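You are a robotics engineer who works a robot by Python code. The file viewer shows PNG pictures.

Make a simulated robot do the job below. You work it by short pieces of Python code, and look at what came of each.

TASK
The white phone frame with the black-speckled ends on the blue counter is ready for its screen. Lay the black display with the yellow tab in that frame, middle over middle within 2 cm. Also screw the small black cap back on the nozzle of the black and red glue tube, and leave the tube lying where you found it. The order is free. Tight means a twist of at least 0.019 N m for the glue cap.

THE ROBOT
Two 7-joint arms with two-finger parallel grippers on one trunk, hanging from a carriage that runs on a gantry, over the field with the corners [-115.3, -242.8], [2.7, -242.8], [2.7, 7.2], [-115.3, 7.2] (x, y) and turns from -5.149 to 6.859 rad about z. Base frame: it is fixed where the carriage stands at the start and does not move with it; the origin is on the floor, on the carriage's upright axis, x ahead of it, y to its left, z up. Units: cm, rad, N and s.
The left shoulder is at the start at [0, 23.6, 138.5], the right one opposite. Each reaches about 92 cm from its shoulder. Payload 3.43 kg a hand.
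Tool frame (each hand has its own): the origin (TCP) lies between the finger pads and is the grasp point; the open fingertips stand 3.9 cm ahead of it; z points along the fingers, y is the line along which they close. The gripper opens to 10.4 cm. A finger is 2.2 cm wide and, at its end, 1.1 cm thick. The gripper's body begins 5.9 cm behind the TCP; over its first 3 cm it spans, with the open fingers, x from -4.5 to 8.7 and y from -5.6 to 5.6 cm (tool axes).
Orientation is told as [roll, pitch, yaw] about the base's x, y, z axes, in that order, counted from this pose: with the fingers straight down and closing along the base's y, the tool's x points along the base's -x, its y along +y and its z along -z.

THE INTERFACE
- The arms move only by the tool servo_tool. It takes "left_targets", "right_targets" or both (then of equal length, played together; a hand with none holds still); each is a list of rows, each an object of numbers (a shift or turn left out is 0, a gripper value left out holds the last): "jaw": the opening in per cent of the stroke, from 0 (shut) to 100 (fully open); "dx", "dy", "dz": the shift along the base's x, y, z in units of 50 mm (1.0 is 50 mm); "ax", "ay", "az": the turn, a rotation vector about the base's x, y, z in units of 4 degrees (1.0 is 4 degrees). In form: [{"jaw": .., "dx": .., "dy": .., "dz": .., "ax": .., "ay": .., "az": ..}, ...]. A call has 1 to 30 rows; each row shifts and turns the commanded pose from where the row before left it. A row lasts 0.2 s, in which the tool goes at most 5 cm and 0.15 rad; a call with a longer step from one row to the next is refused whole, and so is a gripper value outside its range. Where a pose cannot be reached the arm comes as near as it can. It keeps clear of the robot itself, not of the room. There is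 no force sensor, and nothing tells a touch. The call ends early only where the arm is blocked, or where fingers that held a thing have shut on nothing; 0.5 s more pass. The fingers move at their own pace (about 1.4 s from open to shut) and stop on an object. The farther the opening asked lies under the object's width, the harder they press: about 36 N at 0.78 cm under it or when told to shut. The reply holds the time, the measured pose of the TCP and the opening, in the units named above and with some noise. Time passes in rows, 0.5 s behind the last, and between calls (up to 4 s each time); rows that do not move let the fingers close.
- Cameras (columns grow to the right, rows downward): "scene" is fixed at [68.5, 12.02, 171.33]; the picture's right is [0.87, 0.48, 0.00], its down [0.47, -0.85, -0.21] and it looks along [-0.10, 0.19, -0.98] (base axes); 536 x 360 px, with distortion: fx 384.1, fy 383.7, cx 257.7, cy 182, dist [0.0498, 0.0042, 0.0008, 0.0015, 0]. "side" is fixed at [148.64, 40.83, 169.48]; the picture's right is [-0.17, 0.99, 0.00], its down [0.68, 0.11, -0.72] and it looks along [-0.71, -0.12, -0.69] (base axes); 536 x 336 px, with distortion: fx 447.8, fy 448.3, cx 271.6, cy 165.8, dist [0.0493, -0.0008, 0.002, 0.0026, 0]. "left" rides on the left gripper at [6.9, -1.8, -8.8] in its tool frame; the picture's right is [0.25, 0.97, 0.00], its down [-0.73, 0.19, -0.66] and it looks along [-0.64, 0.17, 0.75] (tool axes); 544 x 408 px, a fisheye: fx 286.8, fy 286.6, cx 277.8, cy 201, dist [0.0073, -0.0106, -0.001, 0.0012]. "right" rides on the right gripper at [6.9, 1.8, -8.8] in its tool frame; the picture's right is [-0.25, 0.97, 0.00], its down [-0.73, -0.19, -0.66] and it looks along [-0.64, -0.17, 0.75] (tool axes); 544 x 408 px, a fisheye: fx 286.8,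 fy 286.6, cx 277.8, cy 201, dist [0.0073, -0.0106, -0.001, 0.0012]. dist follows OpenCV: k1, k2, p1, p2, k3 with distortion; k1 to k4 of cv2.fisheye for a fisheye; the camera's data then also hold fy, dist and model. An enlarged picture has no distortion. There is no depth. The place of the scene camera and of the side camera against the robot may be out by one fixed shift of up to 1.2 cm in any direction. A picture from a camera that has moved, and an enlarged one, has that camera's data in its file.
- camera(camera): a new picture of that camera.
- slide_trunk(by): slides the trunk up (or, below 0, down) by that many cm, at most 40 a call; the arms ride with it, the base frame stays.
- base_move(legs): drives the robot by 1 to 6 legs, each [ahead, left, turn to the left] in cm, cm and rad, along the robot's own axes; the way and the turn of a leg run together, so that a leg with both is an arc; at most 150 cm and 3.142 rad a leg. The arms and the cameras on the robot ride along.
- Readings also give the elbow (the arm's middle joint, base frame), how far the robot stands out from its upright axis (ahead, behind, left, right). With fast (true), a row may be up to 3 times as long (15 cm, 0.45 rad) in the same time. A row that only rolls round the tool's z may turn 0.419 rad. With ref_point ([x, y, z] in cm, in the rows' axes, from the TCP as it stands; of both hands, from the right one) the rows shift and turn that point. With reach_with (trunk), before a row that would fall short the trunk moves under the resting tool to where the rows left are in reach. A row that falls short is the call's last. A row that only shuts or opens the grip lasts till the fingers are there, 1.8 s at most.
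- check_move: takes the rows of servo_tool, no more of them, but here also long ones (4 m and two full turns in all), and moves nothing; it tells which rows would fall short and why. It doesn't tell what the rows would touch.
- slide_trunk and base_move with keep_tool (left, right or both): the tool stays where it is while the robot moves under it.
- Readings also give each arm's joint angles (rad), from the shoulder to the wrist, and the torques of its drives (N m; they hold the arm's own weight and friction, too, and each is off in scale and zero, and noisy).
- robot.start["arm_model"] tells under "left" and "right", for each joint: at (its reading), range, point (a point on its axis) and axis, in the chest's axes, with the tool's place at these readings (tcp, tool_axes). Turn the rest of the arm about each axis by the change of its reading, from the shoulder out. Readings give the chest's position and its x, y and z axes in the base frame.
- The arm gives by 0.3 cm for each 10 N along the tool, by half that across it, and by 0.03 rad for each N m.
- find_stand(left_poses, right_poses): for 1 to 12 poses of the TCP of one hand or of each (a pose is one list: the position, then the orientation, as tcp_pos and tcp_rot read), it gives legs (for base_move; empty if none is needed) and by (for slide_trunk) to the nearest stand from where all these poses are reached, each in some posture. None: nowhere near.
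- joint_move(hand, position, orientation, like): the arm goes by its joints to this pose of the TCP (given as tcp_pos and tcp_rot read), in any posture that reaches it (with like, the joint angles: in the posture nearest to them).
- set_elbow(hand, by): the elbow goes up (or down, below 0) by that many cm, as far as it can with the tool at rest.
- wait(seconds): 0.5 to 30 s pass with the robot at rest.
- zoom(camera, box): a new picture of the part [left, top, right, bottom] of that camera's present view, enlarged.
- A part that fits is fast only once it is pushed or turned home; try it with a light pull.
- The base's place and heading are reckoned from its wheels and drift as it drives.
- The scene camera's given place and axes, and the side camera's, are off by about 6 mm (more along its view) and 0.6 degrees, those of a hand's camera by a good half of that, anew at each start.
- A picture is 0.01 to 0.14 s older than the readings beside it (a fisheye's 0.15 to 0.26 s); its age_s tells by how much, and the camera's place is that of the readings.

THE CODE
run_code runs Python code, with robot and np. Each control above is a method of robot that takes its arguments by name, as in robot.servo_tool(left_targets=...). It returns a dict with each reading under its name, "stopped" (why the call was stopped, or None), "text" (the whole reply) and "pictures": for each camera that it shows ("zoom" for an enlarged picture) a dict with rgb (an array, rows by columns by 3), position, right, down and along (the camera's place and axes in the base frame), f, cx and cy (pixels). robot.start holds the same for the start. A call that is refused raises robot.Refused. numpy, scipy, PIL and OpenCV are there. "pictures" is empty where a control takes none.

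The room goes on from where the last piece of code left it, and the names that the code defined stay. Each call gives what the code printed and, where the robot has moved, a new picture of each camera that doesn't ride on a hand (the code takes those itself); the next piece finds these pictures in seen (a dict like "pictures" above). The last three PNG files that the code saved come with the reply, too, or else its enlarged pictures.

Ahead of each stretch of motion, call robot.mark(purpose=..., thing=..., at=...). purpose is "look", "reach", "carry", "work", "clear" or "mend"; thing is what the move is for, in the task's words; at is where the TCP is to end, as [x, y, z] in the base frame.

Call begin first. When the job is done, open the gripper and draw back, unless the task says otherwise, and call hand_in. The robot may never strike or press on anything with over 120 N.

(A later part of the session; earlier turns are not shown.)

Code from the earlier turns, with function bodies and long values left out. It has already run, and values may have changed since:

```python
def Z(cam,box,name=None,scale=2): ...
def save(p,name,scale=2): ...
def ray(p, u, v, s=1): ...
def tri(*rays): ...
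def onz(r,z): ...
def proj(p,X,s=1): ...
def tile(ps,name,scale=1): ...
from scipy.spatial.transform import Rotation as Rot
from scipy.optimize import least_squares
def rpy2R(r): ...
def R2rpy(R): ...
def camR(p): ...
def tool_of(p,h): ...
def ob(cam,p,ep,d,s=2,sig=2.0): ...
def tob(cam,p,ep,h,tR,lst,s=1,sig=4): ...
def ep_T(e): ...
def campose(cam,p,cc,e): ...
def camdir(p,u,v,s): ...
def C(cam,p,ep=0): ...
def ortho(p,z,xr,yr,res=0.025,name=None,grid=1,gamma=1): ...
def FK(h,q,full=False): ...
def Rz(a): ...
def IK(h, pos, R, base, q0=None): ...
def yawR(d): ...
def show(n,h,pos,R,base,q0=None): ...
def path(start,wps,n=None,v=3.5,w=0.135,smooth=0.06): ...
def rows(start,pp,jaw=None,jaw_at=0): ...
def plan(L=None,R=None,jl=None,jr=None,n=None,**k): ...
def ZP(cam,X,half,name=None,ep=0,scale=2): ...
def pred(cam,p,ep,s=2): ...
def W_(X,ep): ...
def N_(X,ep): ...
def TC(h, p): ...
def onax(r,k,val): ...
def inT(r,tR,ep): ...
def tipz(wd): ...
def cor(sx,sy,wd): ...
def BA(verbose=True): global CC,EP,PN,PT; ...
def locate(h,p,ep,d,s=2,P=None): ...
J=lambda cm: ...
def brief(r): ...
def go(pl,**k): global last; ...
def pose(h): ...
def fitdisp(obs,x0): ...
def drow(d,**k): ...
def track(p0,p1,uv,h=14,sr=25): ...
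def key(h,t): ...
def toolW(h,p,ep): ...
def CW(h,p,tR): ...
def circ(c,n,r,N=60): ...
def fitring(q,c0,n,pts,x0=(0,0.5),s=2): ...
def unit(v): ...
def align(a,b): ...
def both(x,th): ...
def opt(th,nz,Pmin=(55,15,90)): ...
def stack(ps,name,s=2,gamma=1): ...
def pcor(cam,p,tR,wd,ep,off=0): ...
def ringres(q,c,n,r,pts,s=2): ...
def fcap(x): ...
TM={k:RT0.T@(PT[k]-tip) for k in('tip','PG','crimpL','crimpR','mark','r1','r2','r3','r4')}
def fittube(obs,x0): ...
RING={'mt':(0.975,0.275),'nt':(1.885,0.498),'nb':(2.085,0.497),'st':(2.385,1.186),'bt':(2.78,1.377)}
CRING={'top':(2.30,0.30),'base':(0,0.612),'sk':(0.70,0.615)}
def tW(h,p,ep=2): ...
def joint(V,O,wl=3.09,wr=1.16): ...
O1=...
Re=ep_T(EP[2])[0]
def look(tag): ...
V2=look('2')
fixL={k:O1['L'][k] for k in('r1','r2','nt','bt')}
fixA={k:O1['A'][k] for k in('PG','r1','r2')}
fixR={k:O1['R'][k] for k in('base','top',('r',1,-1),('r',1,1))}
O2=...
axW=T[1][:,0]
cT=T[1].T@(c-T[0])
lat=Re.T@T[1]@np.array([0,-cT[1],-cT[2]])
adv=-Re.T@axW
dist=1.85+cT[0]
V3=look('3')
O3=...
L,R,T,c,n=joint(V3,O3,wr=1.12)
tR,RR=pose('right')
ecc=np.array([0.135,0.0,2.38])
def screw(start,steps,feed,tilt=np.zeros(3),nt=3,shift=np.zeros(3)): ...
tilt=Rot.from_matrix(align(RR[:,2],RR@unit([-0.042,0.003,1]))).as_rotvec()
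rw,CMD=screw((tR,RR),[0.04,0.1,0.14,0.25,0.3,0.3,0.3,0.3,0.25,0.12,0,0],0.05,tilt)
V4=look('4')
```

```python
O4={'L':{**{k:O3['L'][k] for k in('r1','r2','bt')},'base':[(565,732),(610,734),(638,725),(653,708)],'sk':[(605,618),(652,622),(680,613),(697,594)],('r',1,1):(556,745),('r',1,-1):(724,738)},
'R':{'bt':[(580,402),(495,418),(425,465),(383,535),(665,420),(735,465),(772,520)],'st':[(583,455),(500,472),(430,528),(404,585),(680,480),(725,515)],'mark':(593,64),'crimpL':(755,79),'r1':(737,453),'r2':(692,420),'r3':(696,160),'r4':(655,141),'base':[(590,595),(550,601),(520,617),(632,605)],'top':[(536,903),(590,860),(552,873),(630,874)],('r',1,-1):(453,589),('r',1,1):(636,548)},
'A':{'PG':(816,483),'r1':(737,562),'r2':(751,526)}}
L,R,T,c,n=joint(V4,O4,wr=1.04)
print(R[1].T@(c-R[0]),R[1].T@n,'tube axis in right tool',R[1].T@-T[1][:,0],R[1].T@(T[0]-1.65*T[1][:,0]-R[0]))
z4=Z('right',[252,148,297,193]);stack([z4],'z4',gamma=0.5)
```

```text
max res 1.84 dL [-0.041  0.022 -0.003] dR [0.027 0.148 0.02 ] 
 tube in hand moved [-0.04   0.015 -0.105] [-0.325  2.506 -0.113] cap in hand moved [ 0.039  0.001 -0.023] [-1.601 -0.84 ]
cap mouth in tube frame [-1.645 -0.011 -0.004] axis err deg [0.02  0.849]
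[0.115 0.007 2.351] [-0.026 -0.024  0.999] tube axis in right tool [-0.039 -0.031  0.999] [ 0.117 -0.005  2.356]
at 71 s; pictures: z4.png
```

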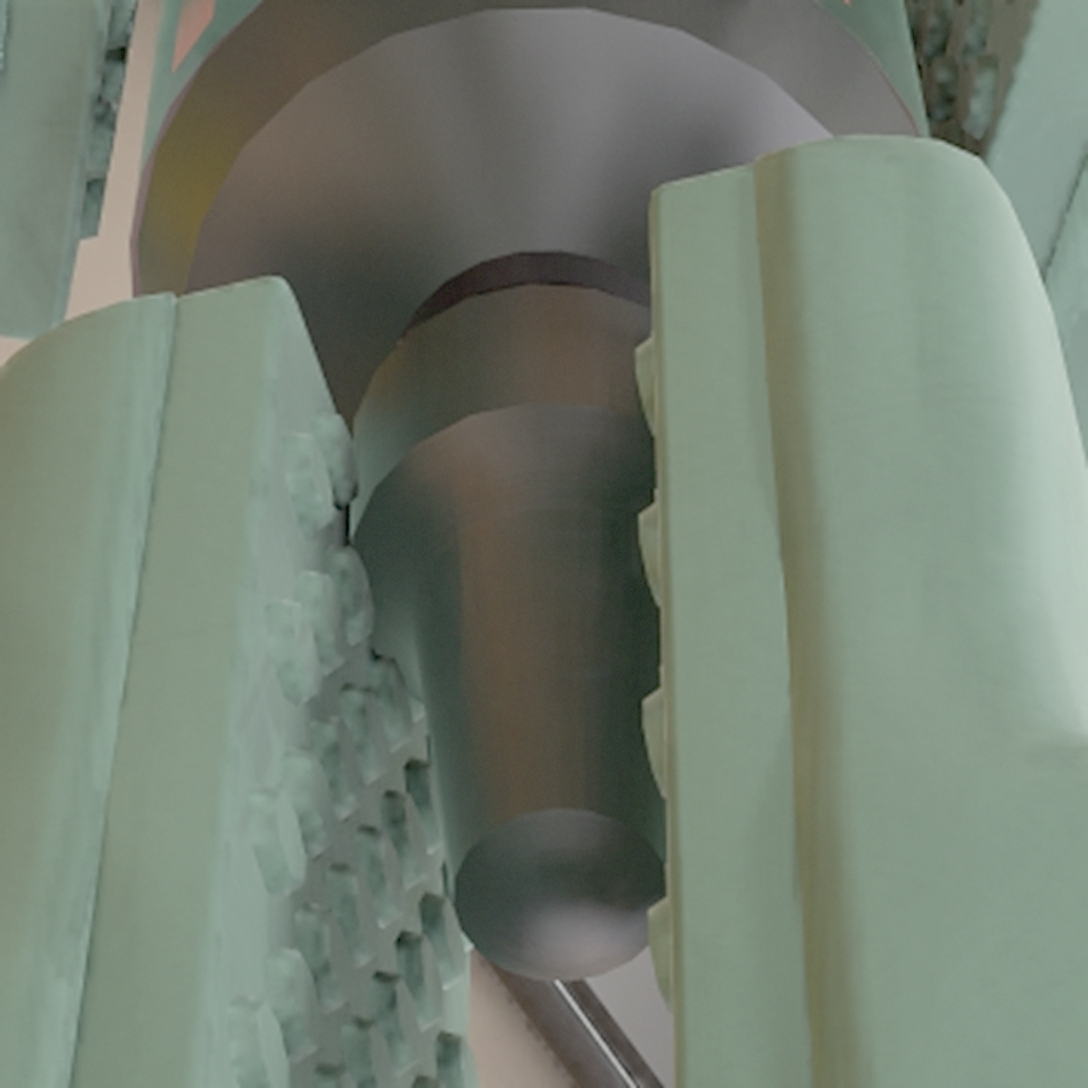

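```python
TU=np.r_[L[1].T@(T[0]-L[0]),Rot.from_matrix(L[1].T@T[1]).as_rotvec()]
tR,RR=pose('right');ecc=np.array([0.115,0.0,2.35])
tilt=Rot.from_matrix(align(RR[:,2],RR@unit([-0.032,-0.027,1]))).as_rotvec()
rw,CMD=screw((tR,RR),[0.05,0.12,0.14,0.25]+[0.31]*8+[0.24,0.12,0,0],0.04,tilt)
go(dict(right_targets=rw))
V5=look('5');z5=Z('right',[252,148,297,193]);stack([z5],'z5',gamma=0.5)
stack([V5['L']],'vL5',gamma=0.6)
```

```text
stopped None t 73.9
left [68.69, 20.56, 91.68] [-0.437, 0.384, 0.244] 3.09 [0.785, 0.262, 0.73, 0.817, 2.424, 2.838, 2.3] [-0.17, 19.51, 18.66, 9.8, 0.66, 1.02, 0.13] [36.37, 27.37, 104.26]
right [64.09, 19.08, 92.89] [-0.846, -0.776, 1.212] 1.04 [-1.108, 0.909, -0.133, 0.789, 2.58, 0.621, 2.791] [2.39, 24.24, 15.81, 12.11, -0.07, -1.22, -0.47] [11.38, -0.43, 107.07]
right joints allow a turn about the tool's z of: [0.175, -5.76]
chest position: [1.82, 6.99, 125.78]
at 74 s; pictures: scene, side, vF5.png, z5.png, vL5.png
```

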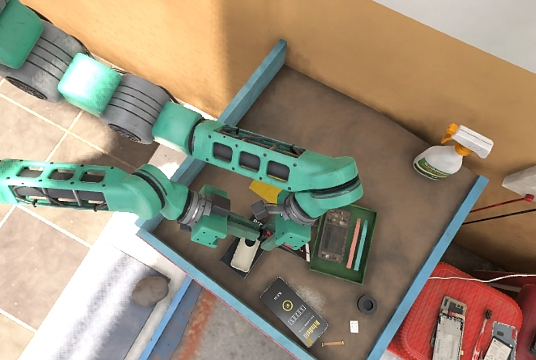

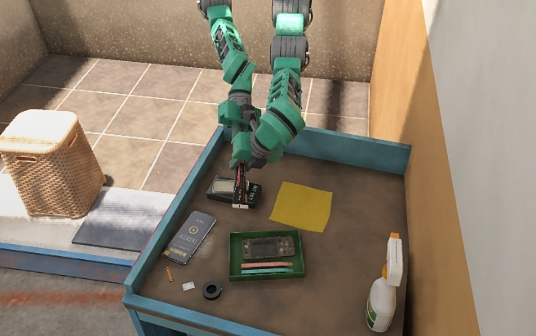

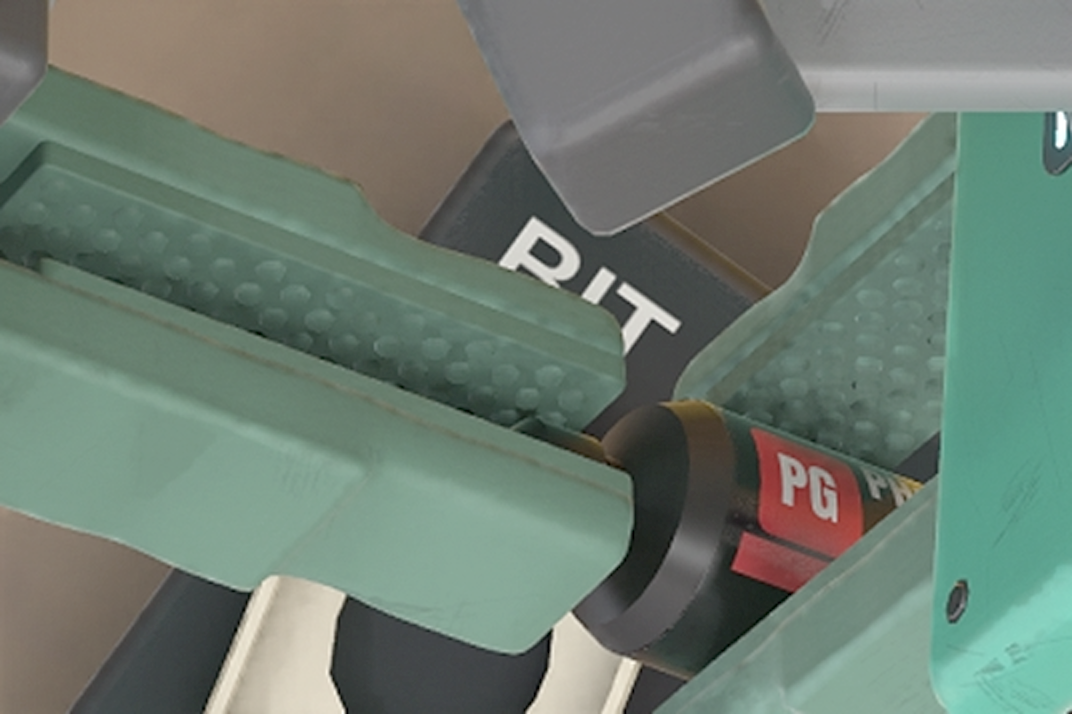

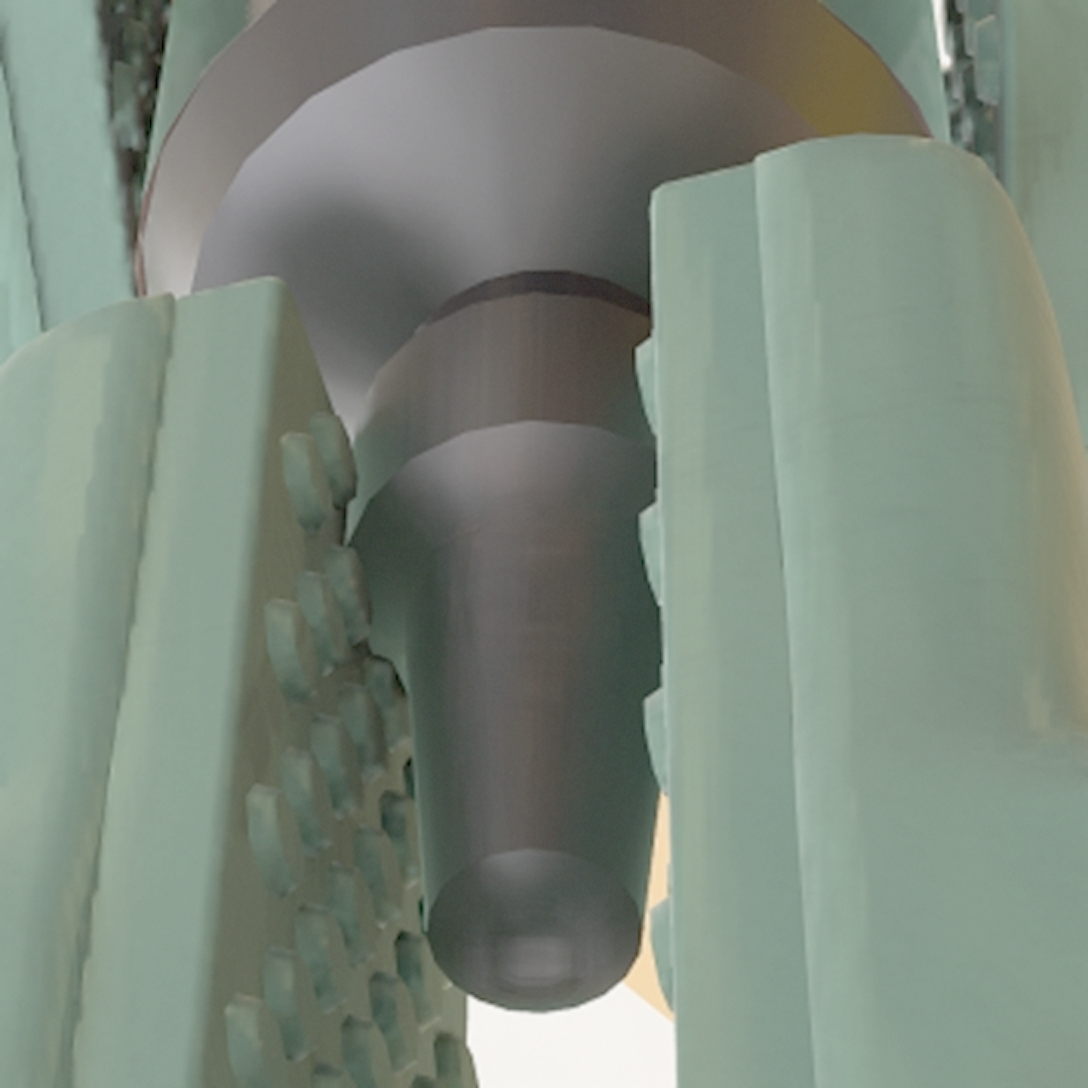

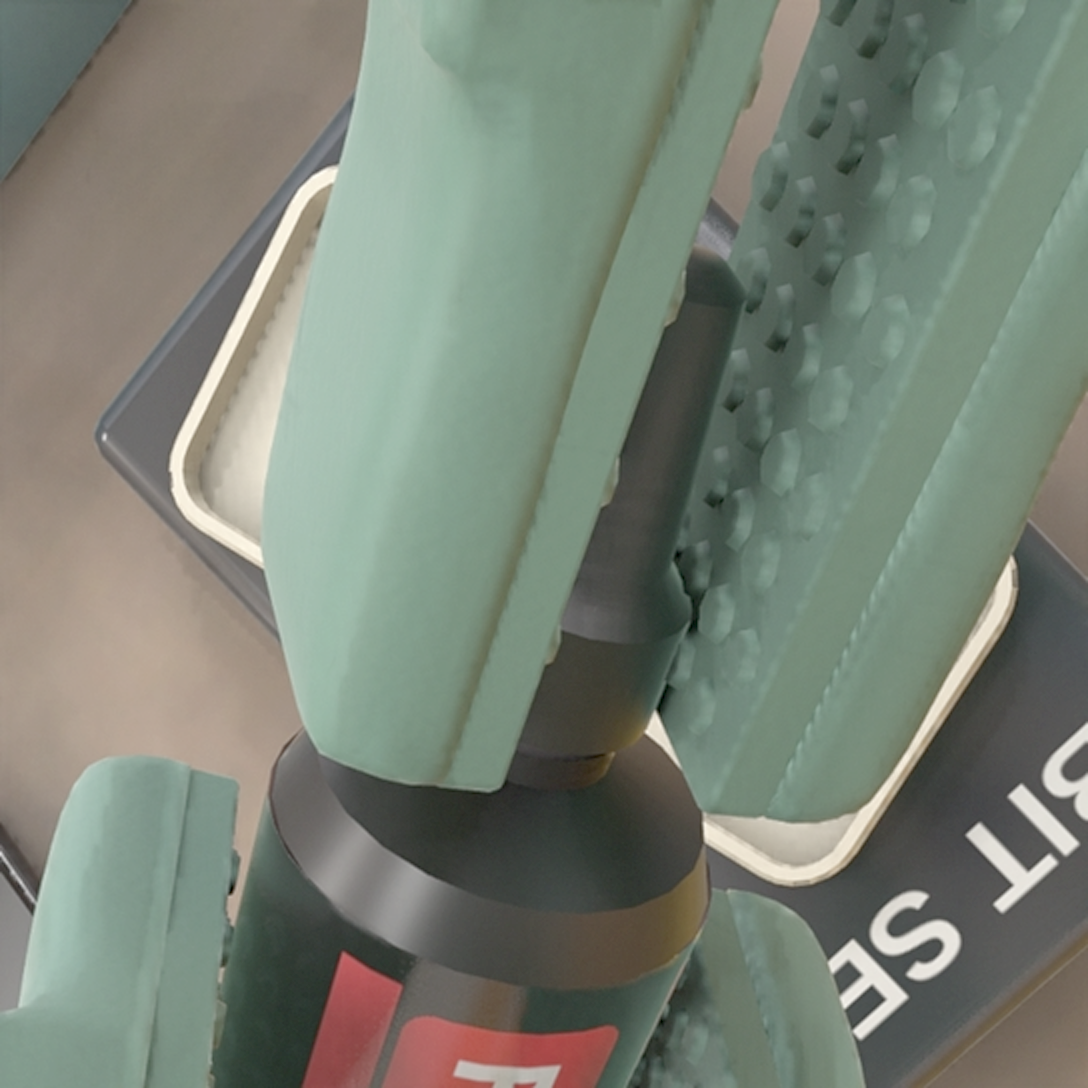

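```python
def caps(p,d):
    q=TC('left',p);rv=lambda v:Rot.from_rotvec(v).as_matrix()
    def f(x):
        Rt=rv(TU[3:]+x[3:6]);t0=TU[:3]+x[:3];a=Rt[:,0];r=[]
        for k,pts in d.items():
            if k in RING:r+=list(np.array(ringres(q,t0-RING[k][0]*a,a,RING[k][1],pts))/0.02)
            elif k in CRING:r+=list(np.array(ringres(q,t0-(x[6]-CRING[k][0])*a,a,CRING[k][1],pts))/0.02)
            elif k in TM:r+=list((proj(q,t0+Rt@TM[k],2)-pts)/2)
        return np.r_[r,x[:3]/0.05,x[3:6]/0.01]
    s=least_squares(f,[0,0,0,0,0,0,1.7]);print('s=%.3f'%s.x[6],s.x[:3],np.degrees(s.x[3:6]),np.abs(s.fun).max().round(2))
caps(V3['L'],{**O3['L'],'sk':[(482,527),(493,551),(530,580),(590,601)]});caps(V4['L'],O4['L'])
O5={'r1':(342,951),'r2':(401,983),'bt':[(270,803),(300,869),(370,925),(460,968),(560,988),(645,974),(695,940)],'base':[(520,751),(560,757),(600,754),(630,746),(646,730)],'sk':[(562,630),(603,640),(647,642),(675,633),(692,617)]}
caps(V5['L'],O5)
zl5=Z('left',[275,112,325,162]);stack([zl5],'zl5',gamma=0.45)
```

```text
s=1.581 [ 0.034 -0.031 -0.033] [ 0.256 -0.478 -0.312] 1.76
s=1.645 [ 0.022 -0.013 -0.016] [ 0.159 -0.495 -0.083] 1.58
s=1.778 [ 0.033 -0.03  -0.059] [-0.038 -0.949 -0.252] 3.22
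at 74 s; pictures: zl5.png
```

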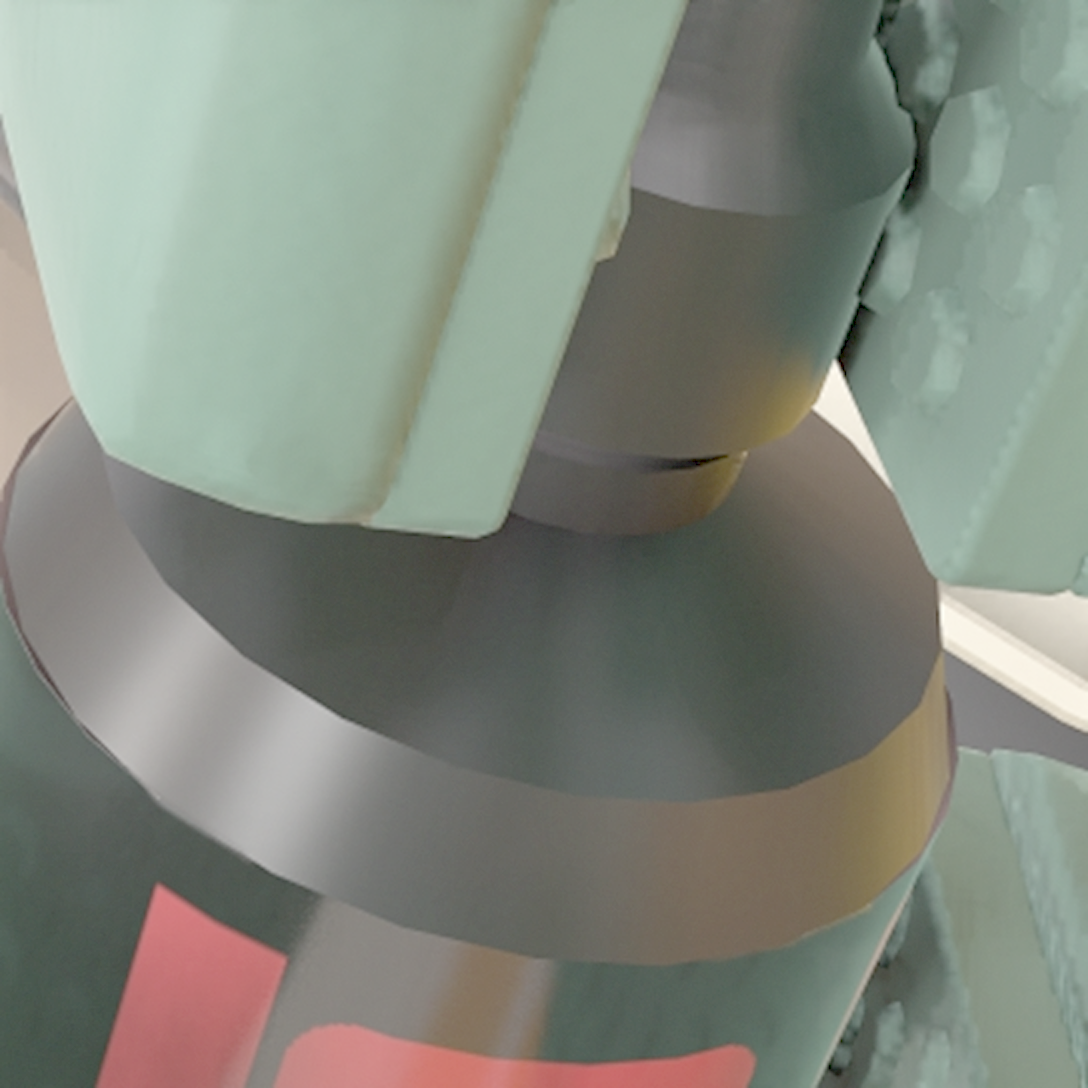

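```python
tR,RR=pose('right');sh=RR@np.array([0.09,0,0.0]);ecc=np.array([0,0,2.36])
robot.mark(purpose='work',thing='small black cap',at=[float(v) for v in tR+sh])
rw,CMD=screw((tR,RR),[-0.12,-0.28]+[-0.4]*11+[-0.3,-0.15,0,0],0.0,shift=sh)
go(dict(right_targets=[dict(jaw=J(2.2)),drow((0,0,0))]+rw))
V6=look('6')
```

```text
stopped None t 78.3
left [68.68, 20.57, 91.69] [-0.439, 0.382, 0.244] 3.09 [0.785, 0.258, 0.742, 0.808, 2.416, 2.847, 2.292] [-0.45, 19.99, 18.89, 9.81, 0.53, 0.93, 0.19] [36.37, 27.37, 104.26]
right [64.19, 18.79, 92.72] [0.607, -0.961, -0.503] 2.21 [-1.105, 0.761, 0.279, 0.468, 2.559, 0.553, -2.4] [1.65, 24.2, 17.45, 12.1, 0.04, -1.15, -0.43] [11.9, -0.36, 108.98]
right joints allow a turn about the tool's z of: [5.411, -0.524]
chest position: [1.94, 6.85, 125.58]
at 78 s; pictures: scene, side, vL6.png, vR6.png, vF6.png
```

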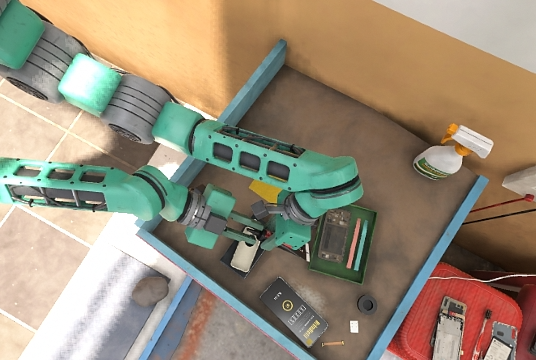

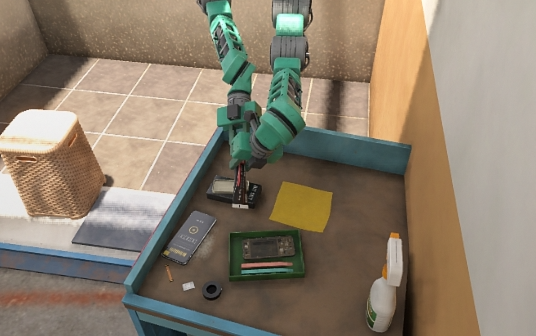

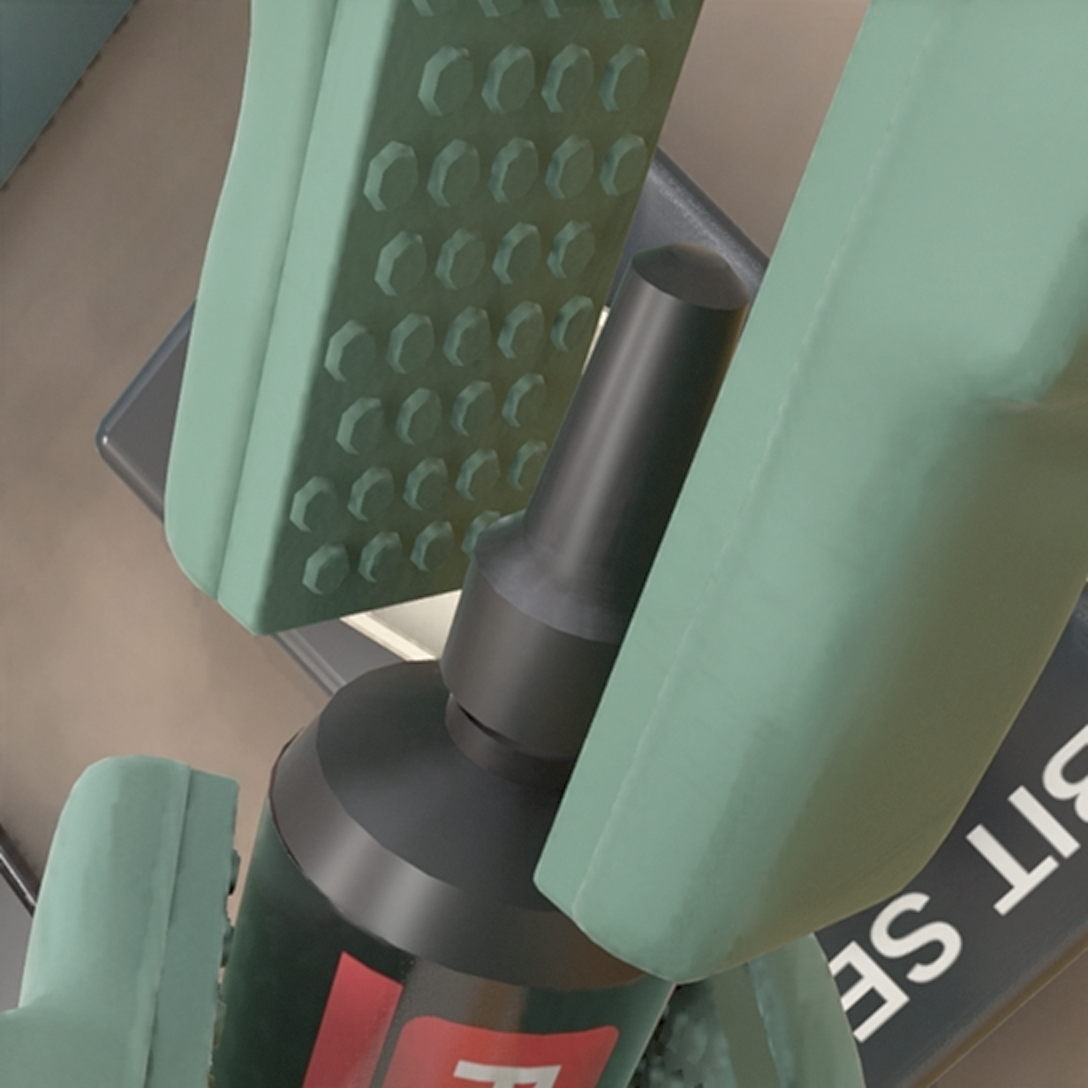

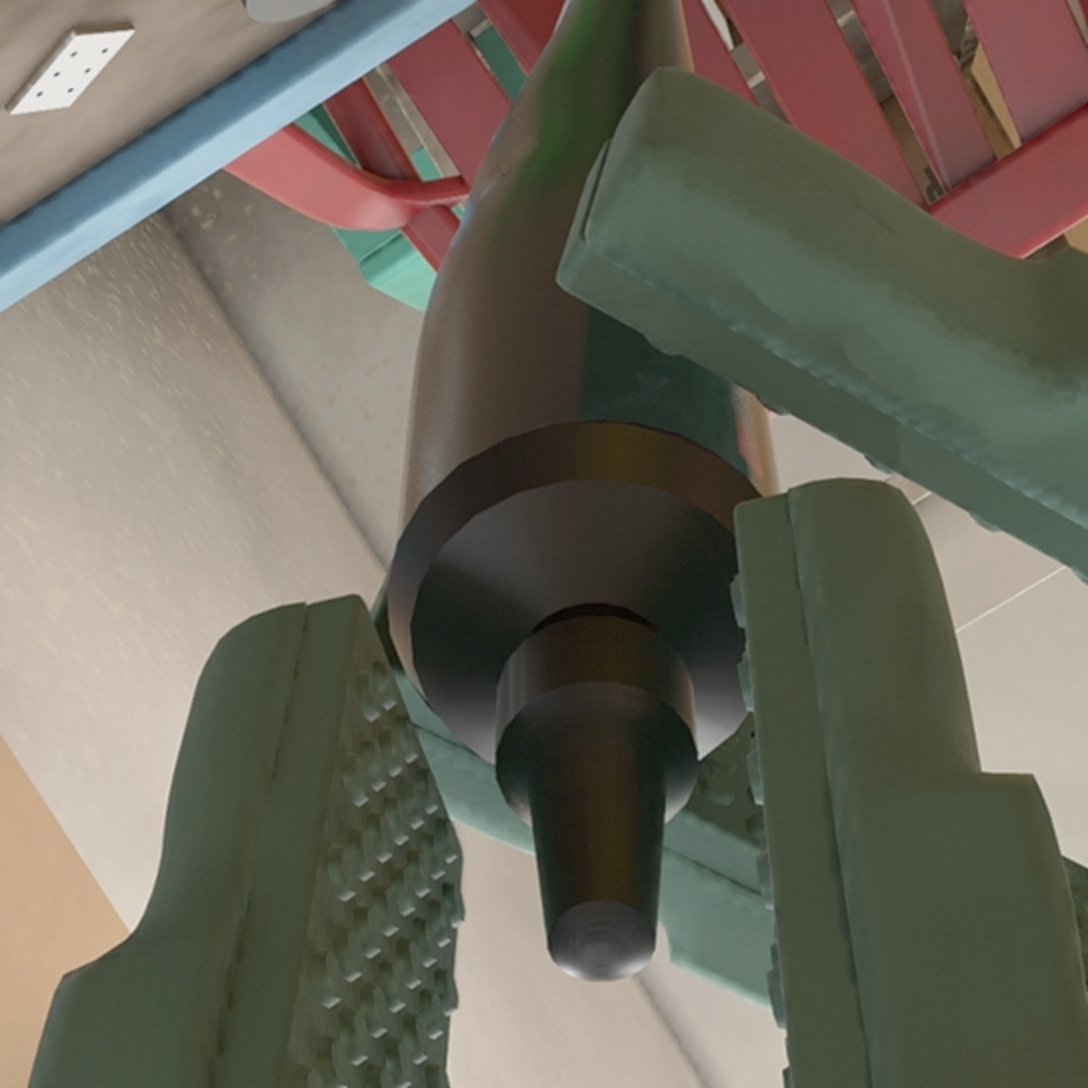

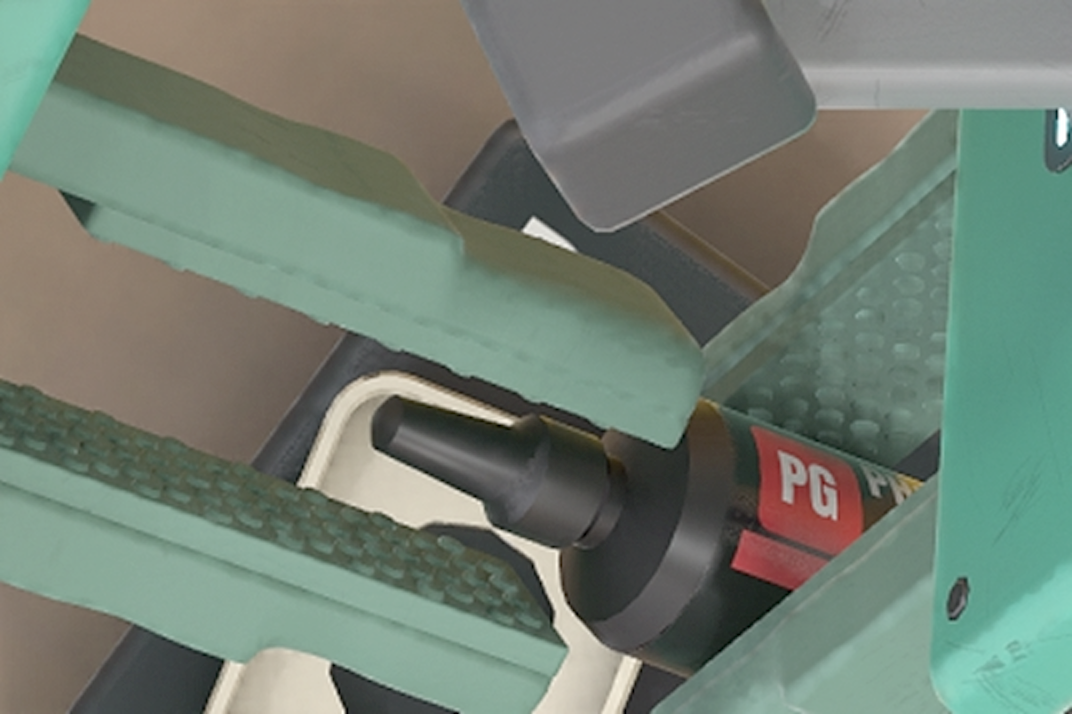

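```python
O6={'L':{**{k:O5[k] for k in('r1','r2','bt')},'base':[(440,672),(446,692),(480,727),(520,751),(565,760)],'sk':[(475,557),(485,583),(520,614),(562,632),(610,643)],'top':[(632,262),(645,284),(680,302),(720,310),(745,302)],('r',-1,-1):(255,637),('r',-1,1):(533,882)},
'R':{'bt':[(590,420),(505,437),(432,490),(392,565),(680,437),(750,485),(387,620)],'st':[(590,479),(500,500),(432,560),(411,630),(690,503),(425,700)],('l',1,1):(555,281),'base':[(597,614),(555,622),(520,644),(650,628),(685,665),(498,690)],'sk':[(495,762),(698,762),(595,681),(510,807),(683,808)],'top':[(547,941),(656,939),(600,901)],('r',1,-1):(360,593),('r',1,1):(733,505)},
'A':{'PG':(808,487),'r1':(731,567),'r2':(744,530),'captop':(388,425)}}
L,R,T,c,n=joint(V6,O6,wr=2.21);caps(V6['L'],O6['L'])
cR=R[1].T@(c-R[0]);print(cR,R[1].T@n,'tube axis in right tool',R[1].T@-T[1][:,0])
def close(tag):
    a=Z('left',[275,80,335,140]);b=Z('right',[252,148,297,193]);stack([a],'zl'+tag,gamma=0.5);stack([b],'zr'+tag,gamma=0.5);return a,b
K6=close('6')
```

```text
max res 3.01 dL [-0.07   0.026  0.042] dR [-0.035 -0.049 -0.025] 
 tube in hand moved [ 0.029  0.006 -0.047] [ 0.699 -1.422  0.718] cap in hand moved [-0.021  0.051 -0.151] [1.163 0.057]
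cap mouth in tube frame [-1.753  0.007 -0.019] axis err deg [-1.184 -1.742]
s=1.793 [ 0.043 -0.019 -0.071] [ 0.036 -1.124  0.051] 2.33
[0.056 0.057 2.222] [ 0.022 -0.009  1.   ] tube axis in right tool [-0.013 -0.     1.   ]
at 78 s; pictures: zl6.png, zr6.png
```

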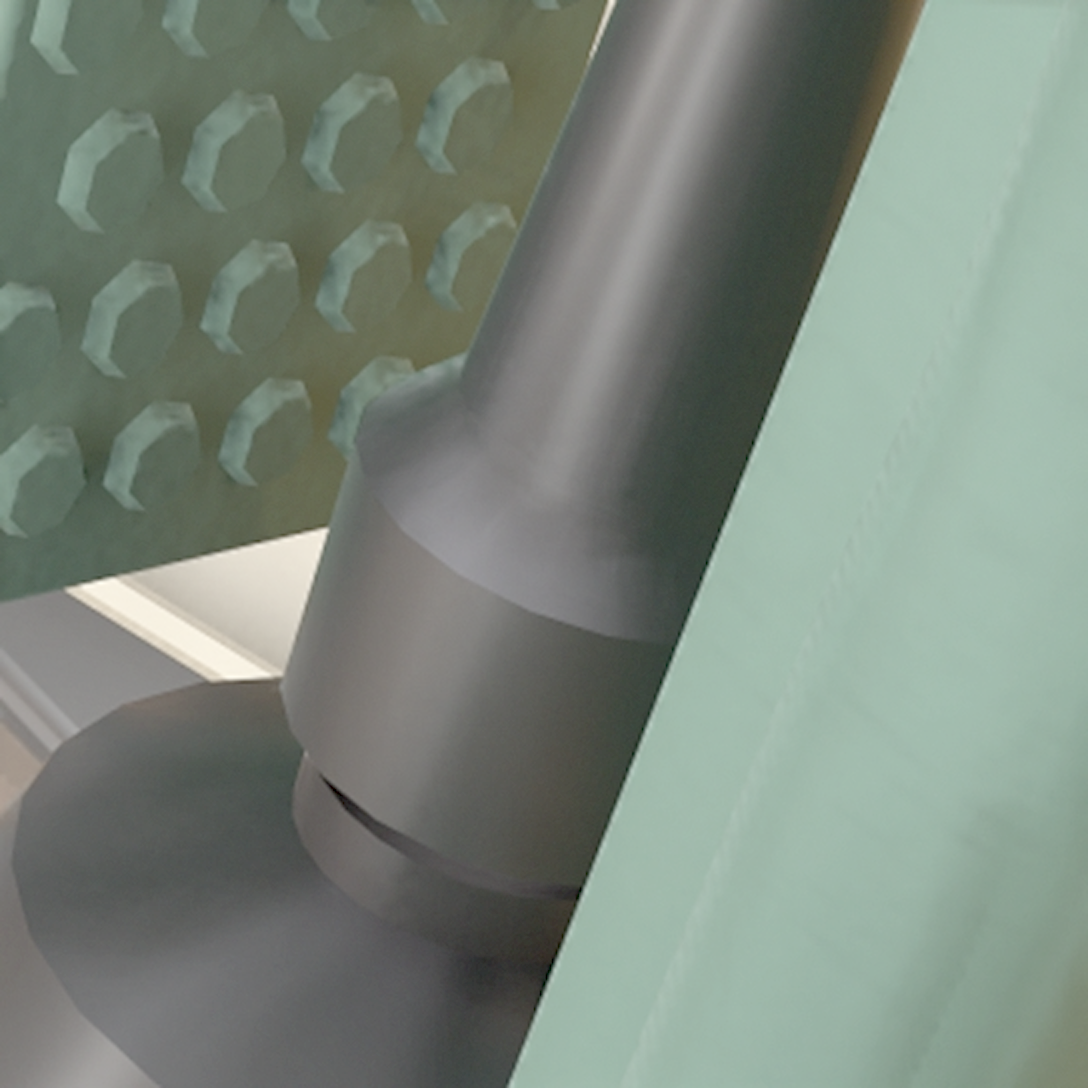

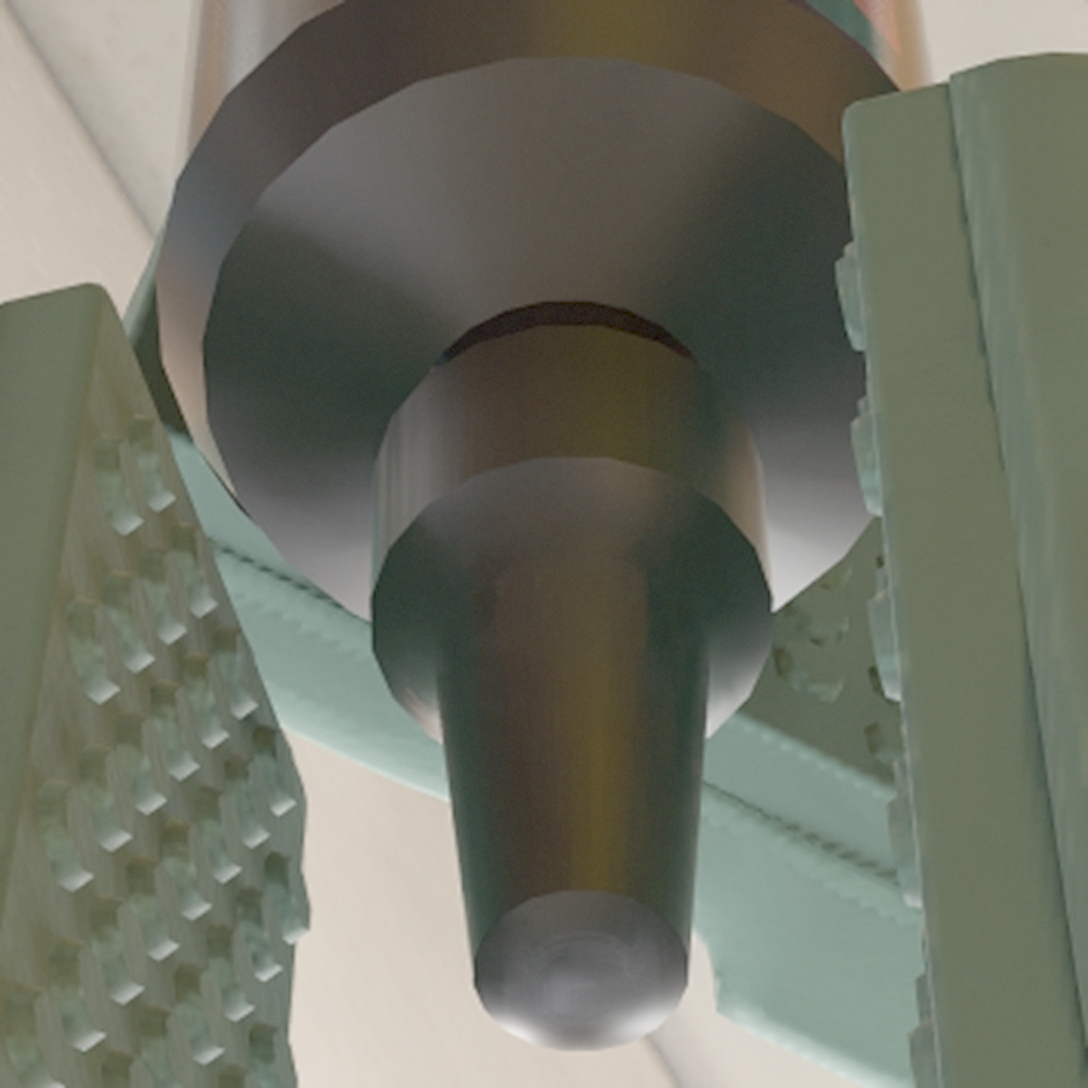

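```python
TU=np.r_[L[1].T@(T[0]-L[0]),Rot.from_matrix(L[1].T@T[1]).as_rotvec()]
tR,RR=pose('right');ecc=np.array([0.04,0,2.25])
rw,CMD=screw((tR,RR),[0.1,0.22]+[0.3]*7+[0.2,0.08,0,0],0.05)
go(dict(right_targets=[drow(RR@np.array([0,0.04,0])),dict(jaw=J(0.75)),drow((0,0,0)),drow((0,0,0)),drow((0,0,0))]+rw))
V7=look('7');K7=close('7');stack([V7['L']],'vL7',gamma=0.6)
```

```text
stopped None t 82.9
left [68.65, 20.59, 91.69] [-0.437, 0.383, 0.247] 3.09 [0.785, 0.257, 0.744, 0.81, 2.416, 2.847, 2.292] [-0.68, 20.08, 19.11, 9.77, 0.72, 1.22, 0.19] [36.38, 27.39, 104.34]
right [64.19, 18.86, 92.56] [0.108, 1.079, -2.817] 1.09 [-1.105, 0.84, 0.019, 0.695, 2.587, 0.599, 0.248] [-0.01, 24.36, 16.08, 11.74, 0.3, -1.13, -0.44] [11.22, -0.33, 106.88]
right joints allow a turn about the tool's z of: [2.618, -3.491]
chest position: [1.93, 6.85, 125.58]
at 83 s; pictures: scene, side, zl7.png, zr7.png, vL7.png
```

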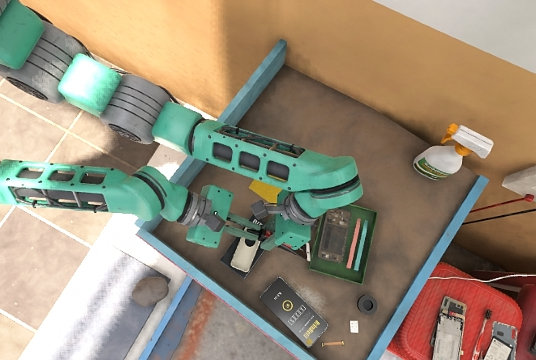

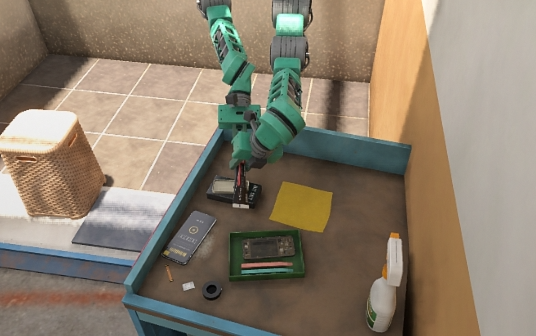

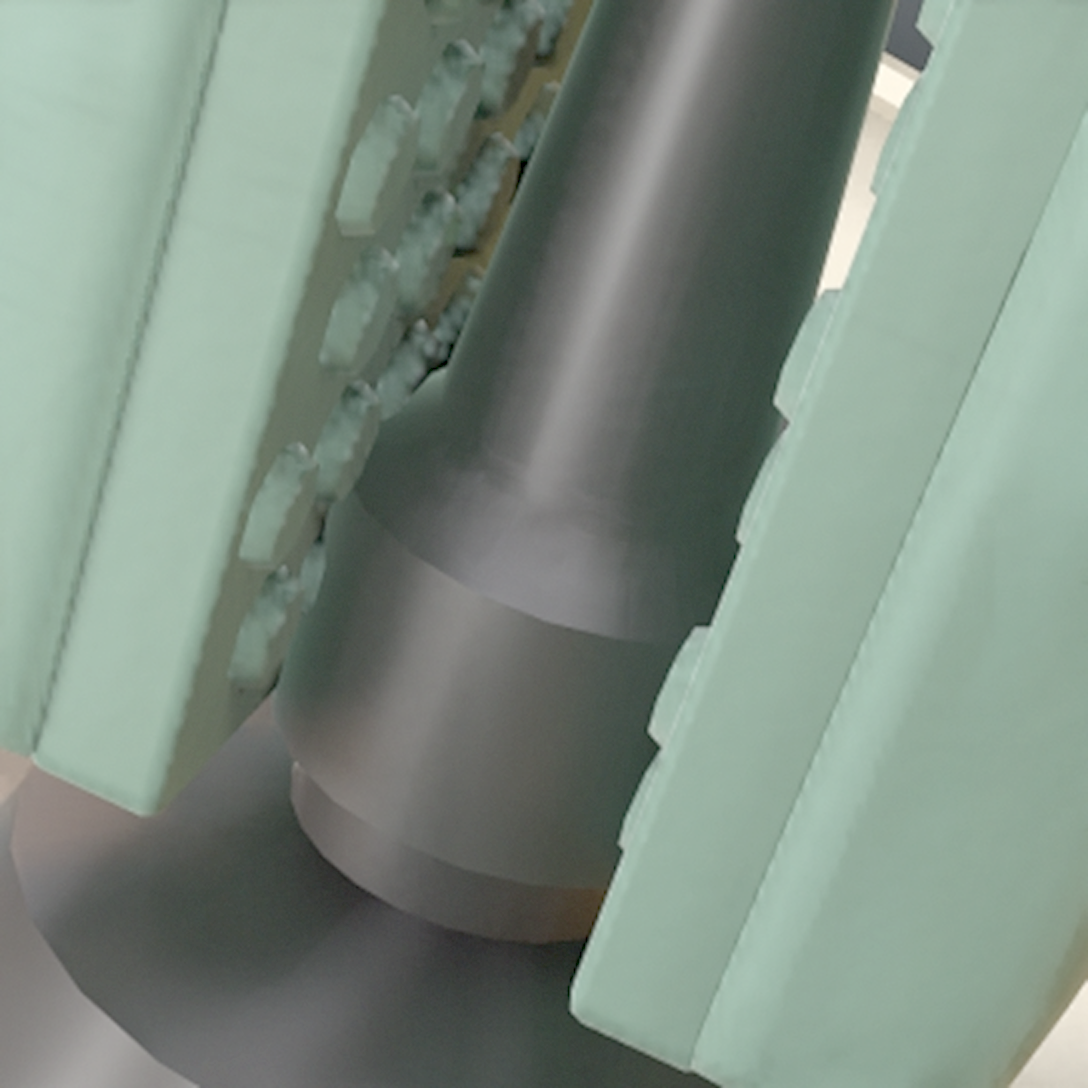

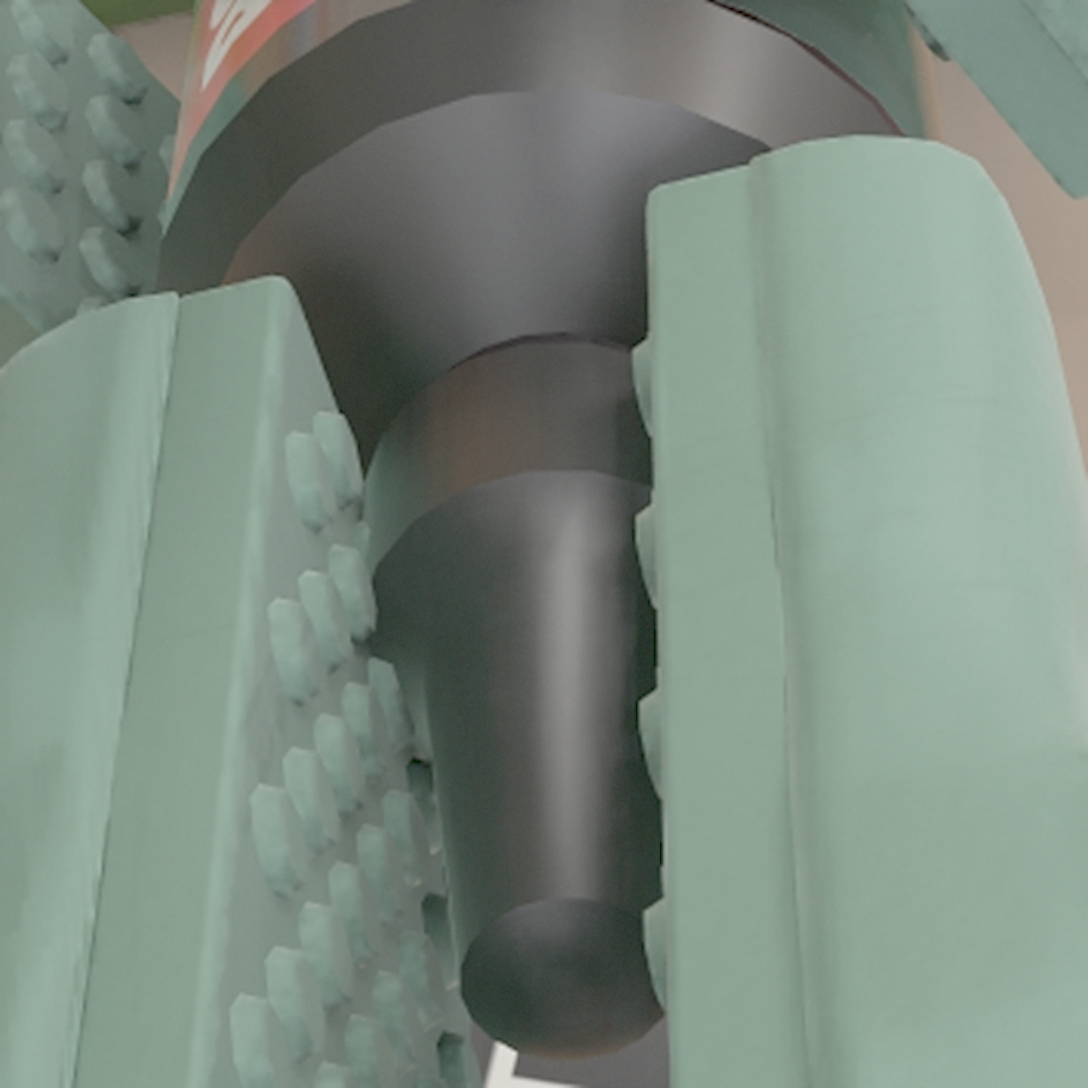

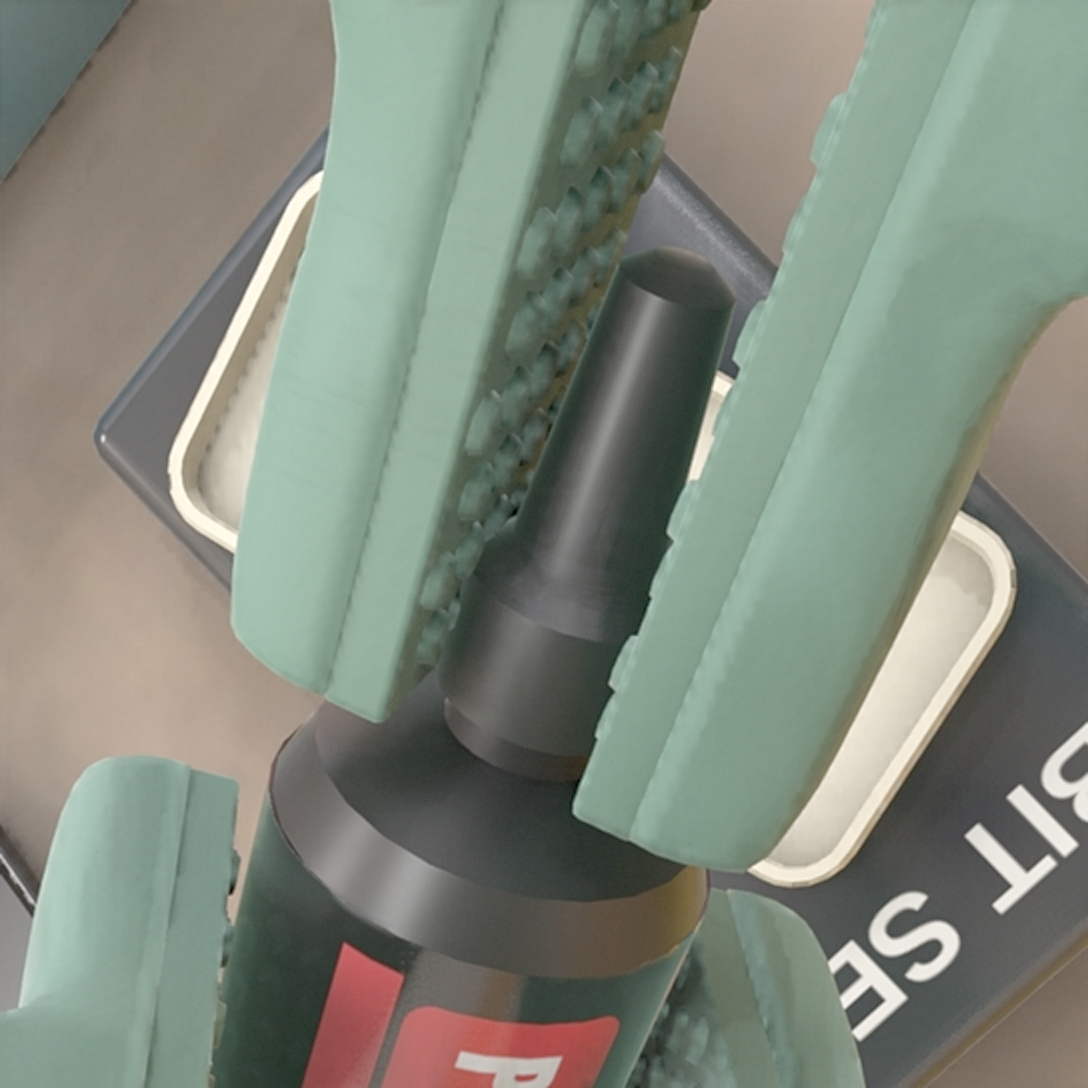

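```python
from scipy.ndimage import map_coordinates,gaussian_filter
def facet(h,p,c,n,r,a0,a1,ref,Ns=(20,),half=0.05):
    q=TC(h,p);n=unit(n);e1=unit(np.array(ref)-n*(n@np.array(ref)));e2=np.cross(n,e1)
    im=np.stack([gaussian_filter(np.sqrt(p['rgb'][...,k].astype(float)),0.7) for k in range(3)],-1)
    th=np.radians(np.arange(a0,a1,0.5));rr=np.linspace(-half,half,81);r0=np.full(len(th),r)
    for it in range(3):
        Rr=r0[:,None]+rr[None,:]*(1 if it==0 else 0.5)
        X=c+Rr[...,None]*(np.cos(th)[:,None,None]*e1+np.sin(th)[:,None,None]*e2)-q['position']
        z=X@q['along'];U=q['f']*(X@q['right'])/z+q['cx'];V=q['f']*(X@q['down'])/z+q['cy']
        I=np.stack([map_coordinates(im[...,k],[V,U],order=3) for k in range(3)],-1)
        G=gaussian_filter((np.gradient(I,axis=1)**2).sum(-1),(1,1));Wt=np.clip(G-0.4*G.max(1,keepdims=True),0,None)
        e=(Wt*Rr).sum(1)/Wt.sum(1);wt=np.sqrt(np.minimum(G.max(1),np.percentile(G.max(1),70)));wt/=wt.max()
        B=np.stack([th**k for k in range(4)],1);co=least_squares(lambda x:(B@x-e)*wt,[r,0,0,0],loss='soft_l1',f_scale=0.003).x;r0=B@co
    out=[]
    for N in Ns:
        A=np.c_[B,np.cos(N*th),np.sin(N*th)];x=least_squares(lambda x:(A@x-e)*wt,np.r_[co,0,0],loss='soft_l1',f_scale=0.002).x
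        out.append((N,round(float(np.hypot(*x[4:])),4),round(float(np.degrees(np.arctan2(x[5],x[4]))/N),1)))
    return out
def ringpose(h,p,pts,n,r,c0):
    q=TC(h,p);n=unit(n);return least_squares(lambda x:np.r_[ringres(q,x,n,r,pts),(x-c0)*0.05],c0).x
aL=Rot.from_rotvec(TU[3:]).as_matrix()[:,0]
def phL(p,pts,a0=-50,a1=50,Ns=(20,),k='sk'):
    r=0.615;c=ringpose('left',p,pts,aL,r,TU[:3]-(1.15 if k=='sk' else 1.85)*aL);return facet('left',p,c,-aL,r,a0,a1,[0,-0.2,-1],Ns)
def phR(p,pts,a0=-50,a1=20,Ns=(20,),k='sk'):
    r=0.615;c=ringpose('right',p,pts,[0,0,1.],r,np.array([0.05,0,1.55 if k=='sk' else 2.25]));return facet('right',p,c,[0,0,1.],r,a0,a1,[1,0.25,0],Ns)
NS=(14,16,18,20,22,24)
print('R6',phR(K6[1],[(371,605),(440,495),(560,456),(690,484),(773,605)],-80,80,NS))
print('L6',phL(K6[0],[(360,470),(400,530),(465,578),(530,611),(660,642)],-55,20,NS),phL(K6[0],[(360,470),(400,530),(465,578),(530,611),(660,642)],-20,55,NS))
print('R7',phR(K7[1],[(373,580),(420,520),(480,483),(560,470),(645,485)],-60,20,NS))
print('L7',phL(K7[0],[(357,495),(405,547),(480,595),(560,625),(670,642)],-20,55,NS))
O7={'r1':(343,941),'r2':(403,974),'bt':[(270,797),(300,861),(370,916),(460,959),(560,978),(645,964),(695,931)],'top':[(621,266),(634,286),(665,303),(705,312),(733,303)],'sk':[(475,585),(493,604),(525,624),(560,637),(605,644)]}
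caps(V7['L'],O7)
```

```text
R6 [(14, 0.0014, -11.8), (16, 0.0004, 1.1), (18, 0.0009, 0.2), (20, 0.0029, -8.4), (22, 0.0012, 0.2), (24, 0.0006, -0.3)]
L6 [(14, 0.0024, 6.4), (16, 0.0021, 6.6), (18, 0.0026, 6.4), (20, 0.0033, 5.8), (22, 0.0037, 4.8), (24, 0.003, 3.3)] [(14, 0.0006, -9.9), (16, 0.0014, 2.6), (18, 0.0028, 4.6), (20, 0.0032, 5.7), (22, 0.002, 6.6), (24, 0.0005, 4.9)]
R7 [(14, 0.0018, 9.4), (16, 0.0007, 9.9), (18, 0.0018, -8.4), (20, 0.0027, 8.9), (22, 0.0018, 7.3), (24, 0.0008, -6.5)]
L7 [(14, 0.0021, -2.2), (16, 0.002, -2.6), (18, 0.0024, -3.7), (20, 0.0029, -3.2), (22, 0.0023, -2.5), (24, 0.0012, -2.8)]
s=1.877 [ 0.059 -0.057  0.024] [ 0.047 -0.309 -0.881] 1.55
at 83 s; pictures: none, as the robot has not moved
```

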